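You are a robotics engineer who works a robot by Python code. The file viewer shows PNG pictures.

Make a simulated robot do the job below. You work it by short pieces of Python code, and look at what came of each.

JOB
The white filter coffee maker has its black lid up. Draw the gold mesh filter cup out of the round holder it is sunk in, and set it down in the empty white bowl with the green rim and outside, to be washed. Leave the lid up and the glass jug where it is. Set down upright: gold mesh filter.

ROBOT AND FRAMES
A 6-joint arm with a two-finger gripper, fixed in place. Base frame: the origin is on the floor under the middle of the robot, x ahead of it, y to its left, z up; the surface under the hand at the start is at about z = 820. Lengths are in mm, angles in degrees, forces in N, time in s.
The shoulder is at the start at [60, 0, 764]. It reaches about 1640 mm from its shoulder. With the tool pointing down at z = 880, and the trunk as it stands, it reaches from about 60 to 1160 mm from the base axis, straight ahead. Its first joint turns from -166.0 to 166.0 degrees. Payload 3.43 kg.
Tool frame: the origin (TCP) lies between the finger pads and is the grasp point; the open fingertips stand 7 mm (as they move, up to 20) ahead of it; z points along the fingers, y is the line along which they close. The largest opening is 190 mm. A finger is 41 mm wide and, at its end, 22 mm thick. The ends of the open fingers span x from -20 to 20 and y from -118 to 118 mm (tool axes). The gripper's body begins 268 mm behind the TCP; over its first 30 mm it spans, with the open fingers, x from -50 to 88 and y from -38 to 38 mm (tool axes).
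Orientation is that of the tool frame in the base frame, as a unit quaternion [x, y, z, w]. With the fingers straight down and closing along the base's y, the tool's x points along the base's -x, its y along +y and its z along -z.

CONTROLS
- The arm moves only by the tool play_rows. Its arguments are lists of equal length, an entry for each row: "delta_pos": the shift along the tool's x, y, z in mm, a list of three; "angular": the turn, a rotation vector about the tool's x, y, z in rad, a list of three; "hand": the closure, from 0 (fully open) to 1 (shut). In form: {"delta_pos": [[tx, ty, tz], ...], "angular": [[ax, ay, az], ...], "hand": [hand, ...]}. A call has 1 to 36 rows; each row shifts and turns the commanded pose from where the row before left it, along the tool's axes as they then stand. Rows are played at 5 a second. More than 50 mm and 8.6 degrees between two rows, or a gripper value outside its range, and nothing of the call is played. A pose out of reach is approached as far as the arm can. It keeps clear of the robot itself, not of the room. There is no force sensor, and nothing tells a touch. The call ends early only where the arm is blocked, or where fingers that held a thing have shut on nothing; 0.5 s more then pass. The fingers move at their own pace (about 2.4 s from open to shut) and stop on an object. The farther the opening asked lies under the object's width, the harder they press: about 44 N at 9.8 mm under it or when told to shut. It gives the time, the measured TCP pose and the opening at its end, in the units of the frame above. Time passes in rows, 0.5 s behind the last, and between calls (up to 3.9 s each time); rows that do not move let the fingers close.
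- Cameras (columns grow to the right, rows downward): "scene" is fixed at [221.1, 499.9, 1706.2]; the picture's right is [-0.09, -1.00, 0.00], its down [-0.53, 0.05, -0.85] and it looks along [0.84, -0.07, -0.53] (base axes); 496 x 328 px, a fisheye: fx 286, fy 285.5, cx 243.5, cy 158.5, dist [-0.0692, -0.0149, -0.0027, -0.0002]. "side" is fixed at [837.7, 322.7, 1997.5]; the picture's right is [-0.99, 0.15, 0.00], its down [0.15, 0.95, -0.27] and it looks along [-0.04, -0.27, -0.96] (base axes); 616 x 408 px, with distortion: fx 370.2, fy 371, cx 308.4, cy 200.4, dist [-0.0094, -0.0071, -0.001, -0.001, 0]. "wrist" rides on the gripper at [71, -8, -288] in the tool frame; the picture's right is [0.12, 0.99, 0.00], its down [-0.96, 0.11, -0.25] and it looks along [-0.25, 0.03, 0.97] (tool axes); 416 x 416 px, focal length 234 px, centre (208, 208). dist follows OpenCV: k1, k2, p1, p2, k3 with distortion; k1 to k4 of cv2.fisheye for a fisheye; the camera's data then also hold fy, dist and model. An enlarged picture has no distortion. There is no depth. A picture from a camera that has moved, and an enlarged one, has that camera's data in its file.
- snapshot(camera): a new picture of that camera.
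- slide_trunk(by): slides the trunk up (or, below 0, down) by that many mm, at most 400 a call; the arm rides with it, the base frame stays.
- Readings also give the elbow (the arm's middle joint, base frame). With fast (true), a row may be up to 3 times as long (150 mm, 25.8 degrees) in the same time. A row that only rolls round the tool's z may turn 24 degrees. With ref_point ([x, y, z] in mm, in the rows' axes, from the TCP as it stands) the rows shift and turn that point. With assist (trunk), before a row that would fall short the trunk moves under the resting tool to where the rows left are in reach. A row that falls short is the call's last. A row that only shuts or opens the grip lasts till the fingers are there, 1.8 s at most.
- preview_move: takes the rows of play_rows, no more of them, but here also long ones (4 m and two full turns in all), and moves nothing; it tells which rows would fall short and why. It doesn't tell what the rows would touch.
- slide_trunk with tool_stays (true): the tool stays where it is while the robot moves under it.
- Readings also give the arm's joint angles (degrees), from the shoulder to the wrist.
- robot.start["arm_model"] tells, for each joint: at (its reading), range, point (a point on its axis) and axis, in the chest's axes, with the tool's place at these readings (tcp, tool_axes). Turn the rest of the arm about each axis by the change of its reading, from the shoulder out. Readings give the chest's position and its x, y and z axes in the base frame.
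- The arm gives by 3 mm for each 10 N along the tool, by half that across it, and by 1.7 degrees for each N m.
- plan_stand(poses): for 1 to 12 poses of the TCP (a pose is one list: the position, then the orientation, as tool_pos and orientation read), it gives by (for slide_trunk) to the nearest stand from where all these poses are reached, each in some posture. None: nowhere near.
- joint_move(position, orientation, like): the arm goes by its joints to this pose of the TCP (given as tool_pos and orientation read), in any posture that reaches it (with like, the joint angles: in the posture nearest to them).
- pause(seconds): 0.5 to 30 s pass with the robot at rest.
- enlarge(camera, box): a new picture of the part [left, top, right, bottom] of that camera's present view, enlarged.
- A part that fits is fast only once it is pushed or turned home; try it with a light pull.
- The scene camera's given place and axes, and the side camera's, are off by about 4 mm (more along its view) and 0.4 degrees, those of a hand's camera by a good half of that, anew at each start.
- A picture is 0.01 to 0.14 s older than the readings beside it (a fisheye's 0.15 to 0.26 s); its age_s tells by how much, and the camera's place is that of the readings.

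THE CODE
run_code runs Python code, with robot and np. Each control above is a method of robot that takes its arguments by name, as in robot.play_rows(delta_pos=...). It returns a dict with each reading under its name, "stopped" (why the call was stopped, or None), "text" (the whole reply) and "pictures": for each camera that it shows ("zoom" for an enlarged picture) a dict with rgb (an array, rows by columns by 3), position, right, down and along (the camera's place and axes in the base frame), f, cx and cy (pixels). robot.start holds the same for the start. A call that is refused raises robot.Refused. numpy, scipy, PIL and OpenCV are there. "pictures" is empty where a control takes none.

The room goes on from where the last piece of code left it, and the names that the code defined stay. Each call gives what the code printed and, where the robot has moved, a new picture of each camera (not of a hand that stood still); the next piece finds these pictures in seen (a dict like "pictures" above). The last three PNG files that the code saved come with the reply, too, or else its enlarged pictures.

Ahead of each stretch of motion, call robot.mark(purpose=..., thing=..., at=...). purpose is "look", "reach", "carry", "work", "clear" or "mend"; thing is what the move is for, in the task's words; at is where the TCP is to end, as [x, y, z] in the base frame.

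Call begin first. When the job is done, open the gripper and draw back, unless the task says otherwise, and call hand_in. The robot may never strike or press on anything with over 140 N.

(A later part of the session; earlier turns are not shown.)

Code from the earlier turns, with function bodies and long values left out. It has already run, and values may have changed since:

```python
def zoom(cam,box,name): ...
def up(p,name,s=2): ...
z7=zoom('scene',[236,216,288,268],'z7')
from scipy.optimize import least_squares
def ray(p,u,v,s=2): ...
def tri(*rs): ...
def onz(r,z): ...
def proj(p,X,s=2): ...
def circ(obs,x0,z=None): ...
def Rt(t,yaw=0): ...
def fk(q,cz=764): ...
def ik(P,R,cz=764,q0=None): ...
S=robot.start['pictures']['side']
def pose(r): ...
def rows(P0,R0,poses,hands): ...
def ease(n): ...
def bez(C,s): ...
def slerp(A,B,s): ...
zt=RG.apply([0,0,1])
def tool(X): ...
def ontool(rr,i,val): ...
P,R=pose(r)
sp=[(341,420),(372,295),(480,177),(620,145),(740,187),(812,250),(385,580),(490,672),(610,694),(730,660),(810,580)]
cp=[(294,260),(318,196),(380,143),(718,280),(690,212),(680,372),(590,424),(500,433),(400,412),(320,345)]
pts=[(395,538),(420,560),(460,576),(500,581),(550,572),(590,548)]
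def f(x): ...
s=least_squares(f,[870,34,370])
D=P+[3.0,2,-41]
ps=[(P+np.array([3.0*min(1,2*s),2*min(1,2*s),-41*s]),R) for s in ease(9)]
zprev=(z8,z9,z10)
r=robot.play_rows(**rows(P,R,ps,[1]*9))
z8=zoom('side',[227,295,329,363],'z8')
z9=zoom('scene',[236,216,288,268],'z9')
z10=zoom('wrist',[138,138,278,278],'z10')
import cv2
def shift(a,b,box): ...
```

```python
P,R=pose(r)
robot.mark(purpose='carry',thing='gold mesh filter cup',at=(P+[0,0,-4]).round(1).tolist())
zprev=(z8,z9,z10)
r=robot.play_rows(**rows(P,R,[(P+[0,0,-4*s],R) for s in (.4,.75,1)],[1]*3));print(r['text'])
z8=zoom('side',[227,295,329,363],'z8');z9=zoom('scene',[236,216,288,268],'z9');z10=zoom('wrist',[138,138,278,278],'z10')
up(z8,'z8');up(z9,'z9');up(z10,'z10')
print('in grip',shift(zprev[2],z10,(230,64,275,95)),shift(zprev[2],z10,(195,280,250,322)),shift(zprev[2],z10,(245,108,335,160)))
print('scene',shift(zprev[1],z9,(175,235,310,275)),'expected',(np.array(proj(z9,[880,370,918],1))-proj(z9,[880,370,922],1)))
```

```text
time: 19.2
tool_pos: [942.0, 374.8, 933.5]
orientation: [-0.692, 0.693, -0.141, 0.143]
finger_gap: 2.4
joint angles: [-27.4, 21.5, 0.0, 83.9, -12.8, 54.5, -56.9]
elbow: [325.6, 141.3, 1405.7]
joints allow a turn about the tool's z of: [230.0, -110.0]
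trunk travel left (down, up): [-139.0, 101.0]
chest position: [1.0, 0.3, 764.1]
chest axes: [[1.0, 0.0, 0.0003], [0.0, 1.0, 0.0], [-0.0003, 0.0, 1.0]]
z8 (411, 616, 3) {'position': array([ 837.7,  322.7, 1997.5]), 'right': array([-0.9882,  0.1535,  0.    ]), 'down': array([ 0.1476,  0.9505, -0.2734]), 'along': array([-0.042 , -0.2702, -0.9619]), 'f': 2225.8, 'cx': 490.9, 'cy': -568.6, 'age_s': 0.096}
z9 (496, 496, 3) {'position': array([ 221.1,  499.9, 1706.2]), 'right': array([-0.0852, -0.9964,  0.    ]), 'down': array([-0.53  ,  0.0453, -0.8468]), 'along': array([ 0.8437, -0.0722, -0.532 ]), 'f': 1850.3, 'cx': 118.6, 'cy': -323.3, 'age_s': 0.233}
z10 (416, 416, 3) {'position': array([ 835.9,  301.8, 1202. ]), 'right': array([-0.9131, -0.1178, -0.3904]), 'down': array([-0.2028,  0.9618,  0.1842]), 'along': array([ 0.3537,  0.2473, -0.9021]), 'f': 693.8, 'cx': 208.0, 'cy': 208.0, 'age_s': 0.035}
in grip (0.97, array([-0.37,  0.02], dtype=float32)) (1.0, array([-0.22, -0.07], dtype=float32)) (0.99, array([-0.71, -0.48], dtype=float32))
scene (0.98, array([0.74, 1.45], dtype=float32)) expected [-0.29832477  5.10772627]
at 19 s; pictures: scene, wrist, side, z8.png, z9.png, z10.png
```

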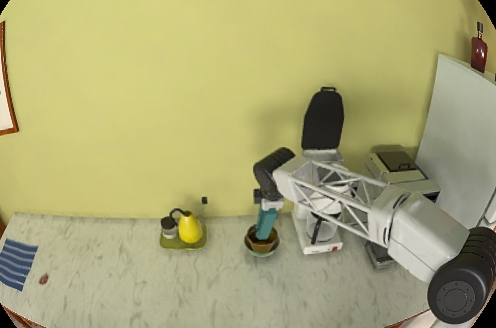

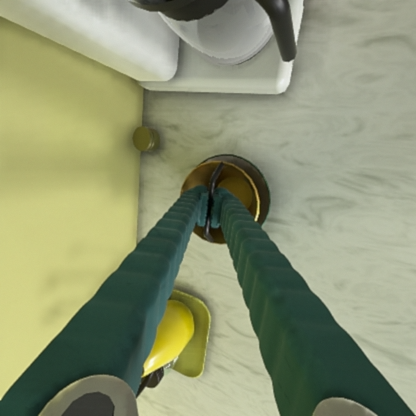

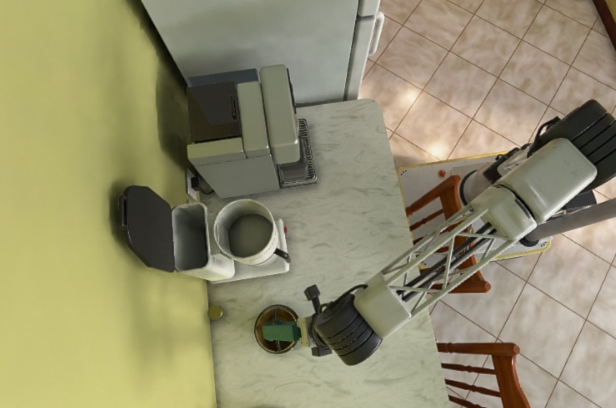

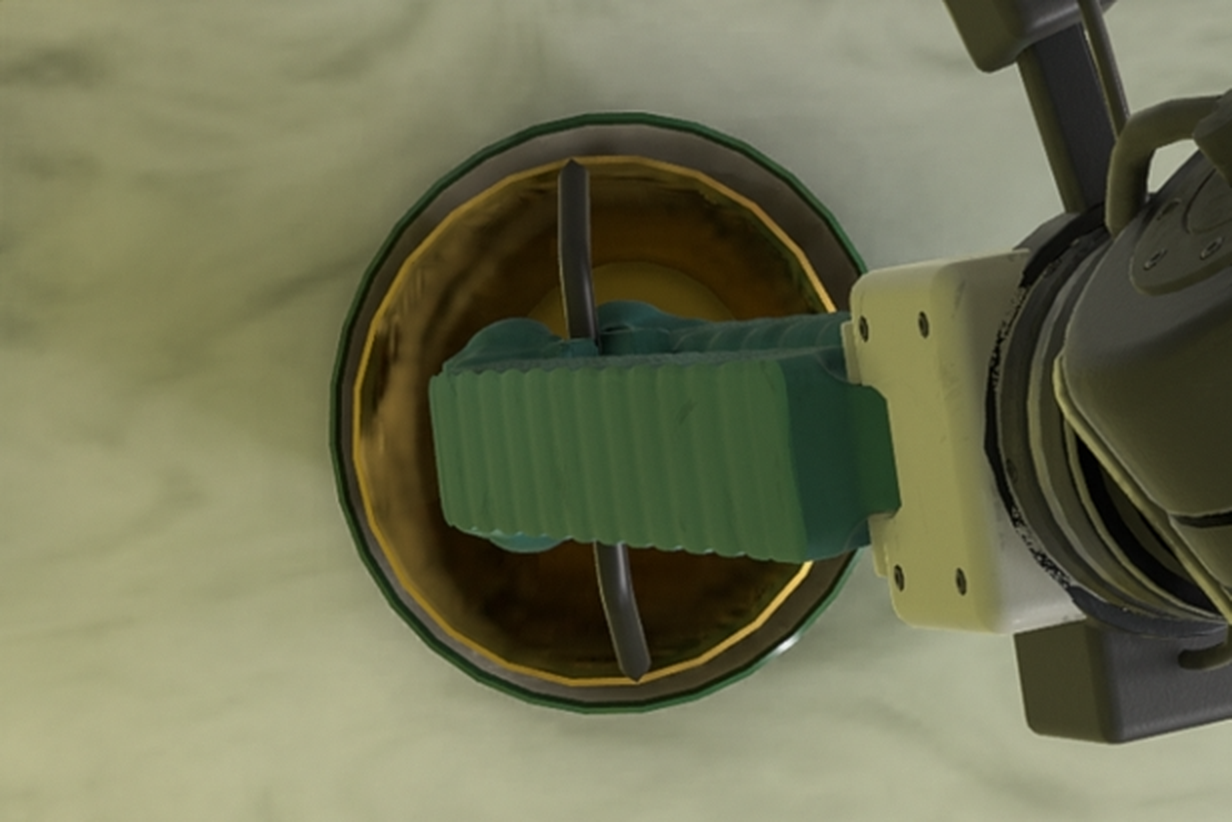

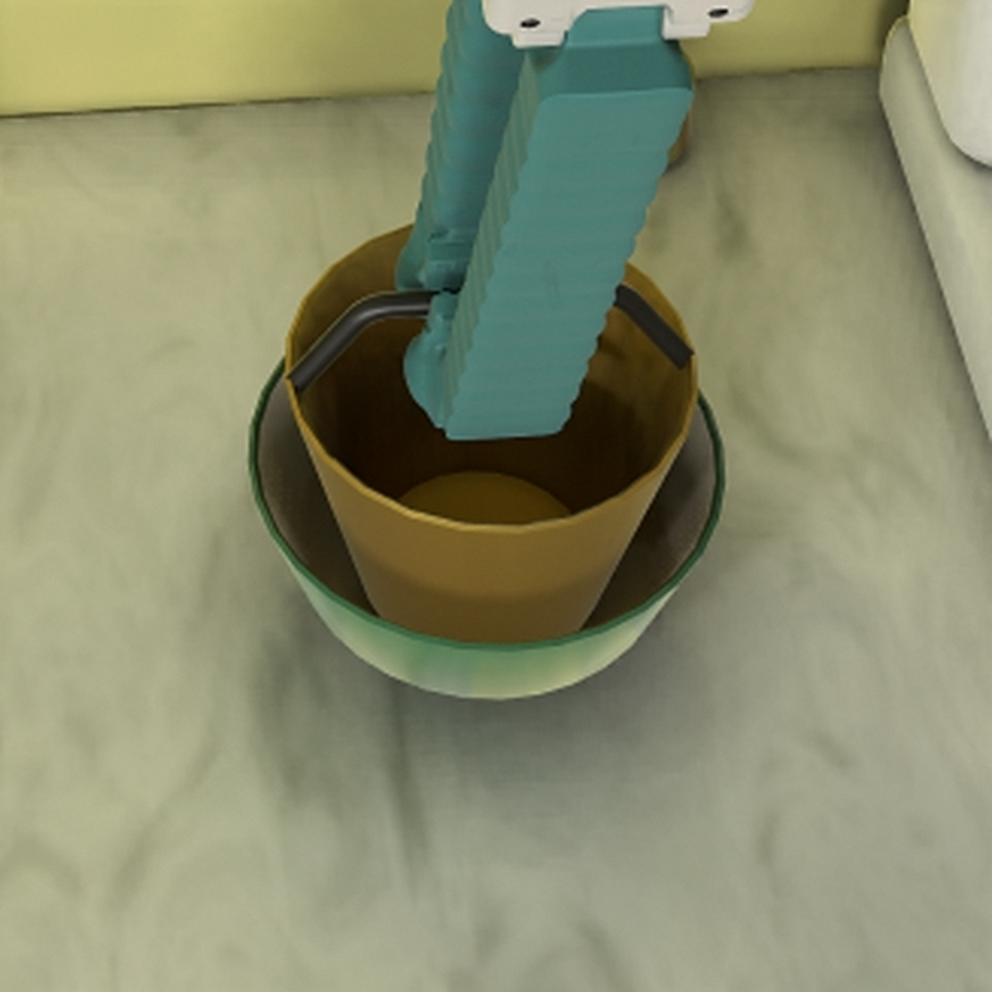

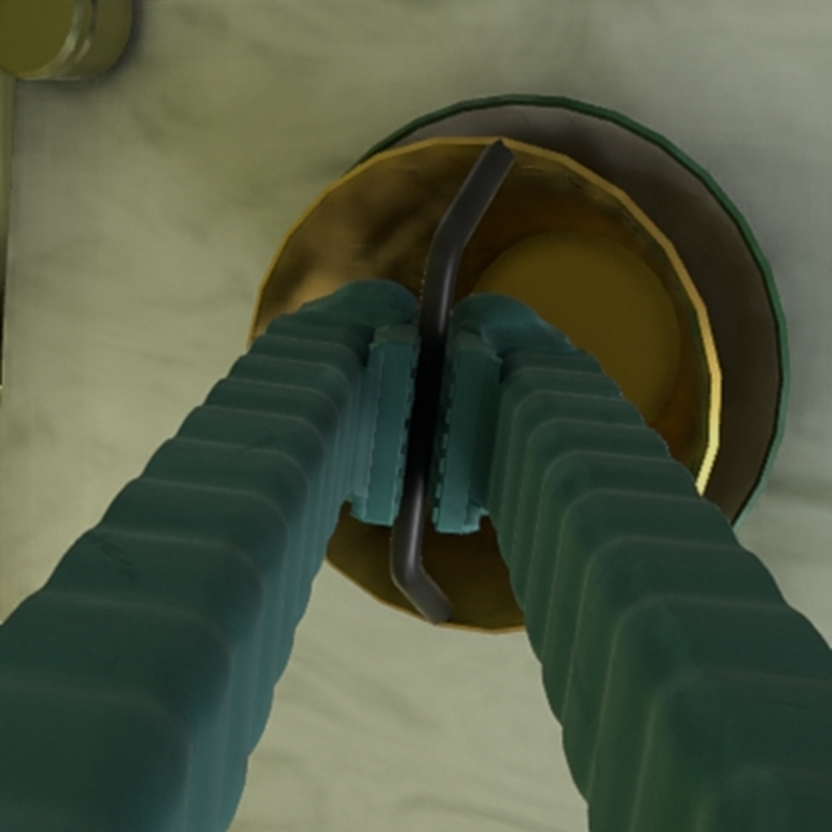

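```python
P,R=pose(r)
E=P-210*zt+[-40,0,0]
robot.mark(purpose='clear',thing='gold mesh filter cup',at=E.round(1).tolist())
C=[P,P-130*zt,E]
ps=[(P,R),(P,R)]+[(bez(C,s),R) for s in ease(14)]
h=[.88,.88]+[.88]*5+list(np.linspace(.78,0,9))
r=robot.play_rows(**rows(P,R,ps,h));print(r['text'])
z8=zoom('side',[227,295,329,363],'z8');z9=zoom('scene',[236,216,288,268],'z9');z11=zoom('scene',[230,75,420,265],'z11')
up(z8,'z8');up(z9,'z9');up(z11,'z11')
```

```text
time: 23.3
tool_pos: [818.9, 373.4, 1120.1]
orientation: [0.694, -0.692, 0.143, -0.139]
finger_gap: 190.3
joint angles: [-32.1, 12.1, 0.0, 76.9, -12.8, 71.8, -56.2]
elbow: [224.3, 103.2, 1445.7]
joints allow a turn about the tool's z of: [220.0, -110.0]
trunk travel left (down, up): [-139.0, 101.0]
chest position: [1.2, 0.4, 764.0]
chest axes: [[1.0, 0.0, 0.0], [0.0, 1.0, -0.0002], [0.0, 0.0002, 1.0]]
z8 (411, 616, 3) {'position': array([ 837.7,  322.7, 1997.5]), 'right': array([-0.9882,  0.1535,  0.    ]), 'down': array([ 0.1476,  0.9505, -0.2734]), 'along': array([-0.042 , -0.2702, -0.9619]), 'f': 2225.8, 'cx': 490.9, 'cy': -568.6, 'age_s': 0.043}
z9 (496, 496, 3) {'position': array([ 221.1,  499.9, 1706.2]), 'right': array([-0.0852, -0.9964,  0.    ]), 'down': array([-0.53  ,  0.0453, -0.8468]), 'along': array([ 0.8437, -0.0722, -0.532 ]), 'f': 1850.3, 'cx': 118.6, 'cy': -323.3, 'age_s': 0.214}
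z11 (496, 496, 3) {'position': array([ 221.1,  499.9, 1706.2]), 'right': array([-0.0852, -0.9964,  0.    ]), 'down': array([-0.53  ,  0.0453, -0.8468]), 'along': array([ 0.8437, -0.0722, -0.532 ]), 'f': 579.9, 'cx': 28.9, 'cy': 213.5, 'age_s': 0.214}
at 23 s; pictures: scene, wrist, side, z8.png, z9.png, z11.png
```

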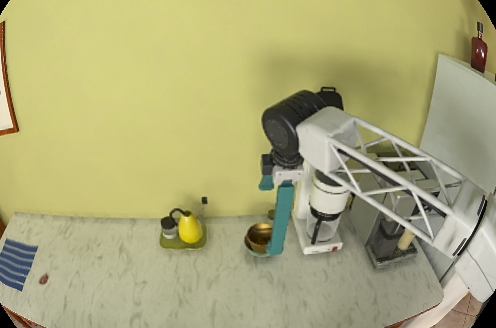

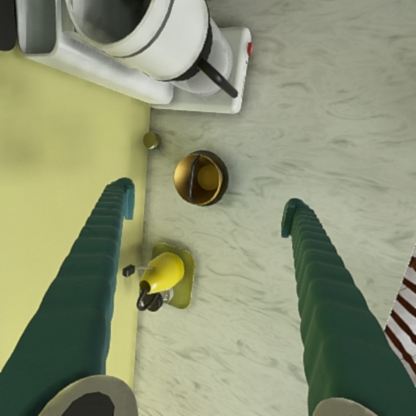

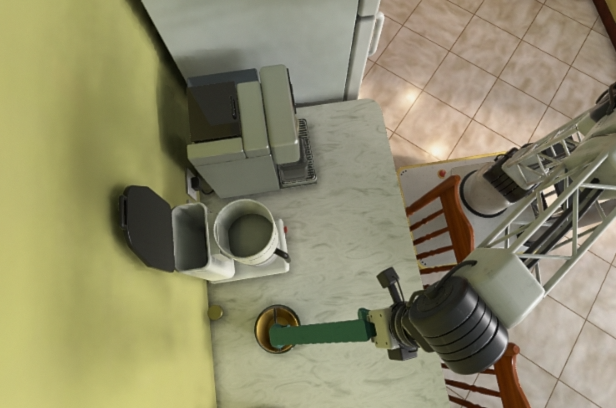

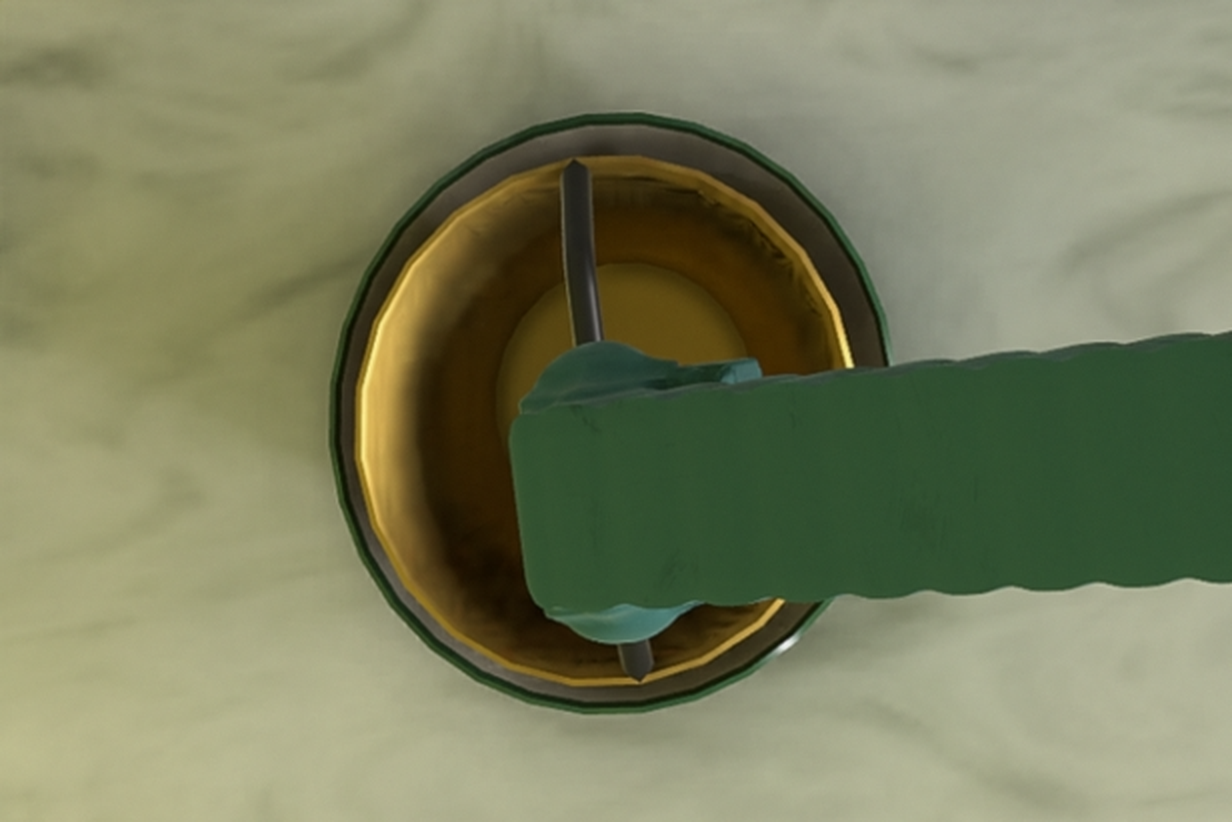

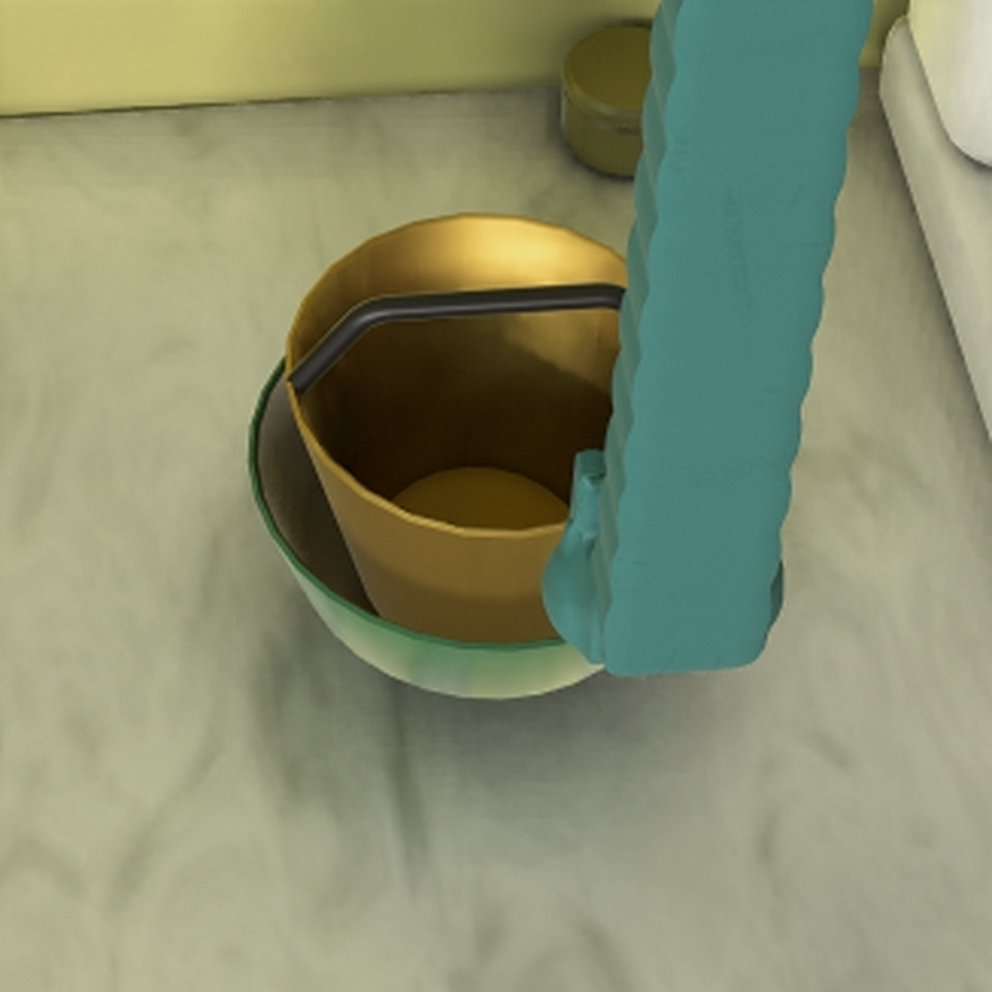

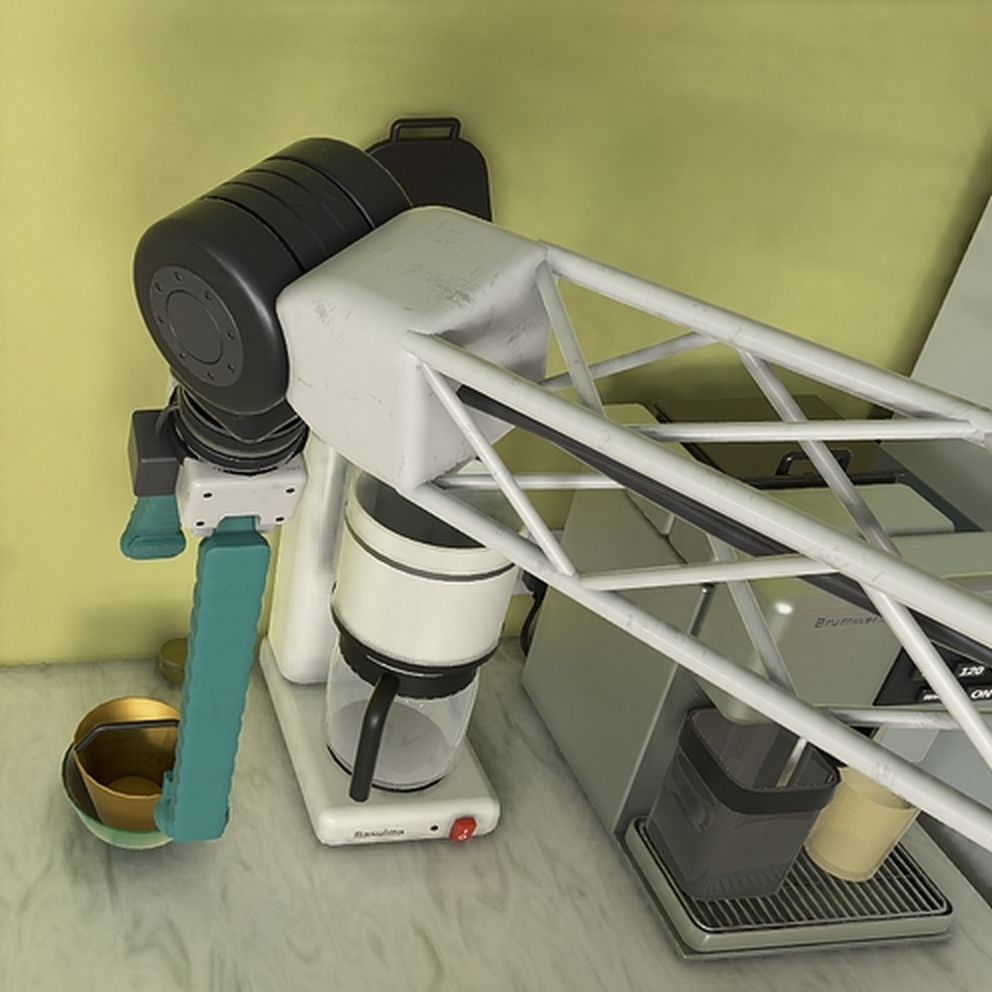

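Request:
hand_in()

```text
Handed in.
```

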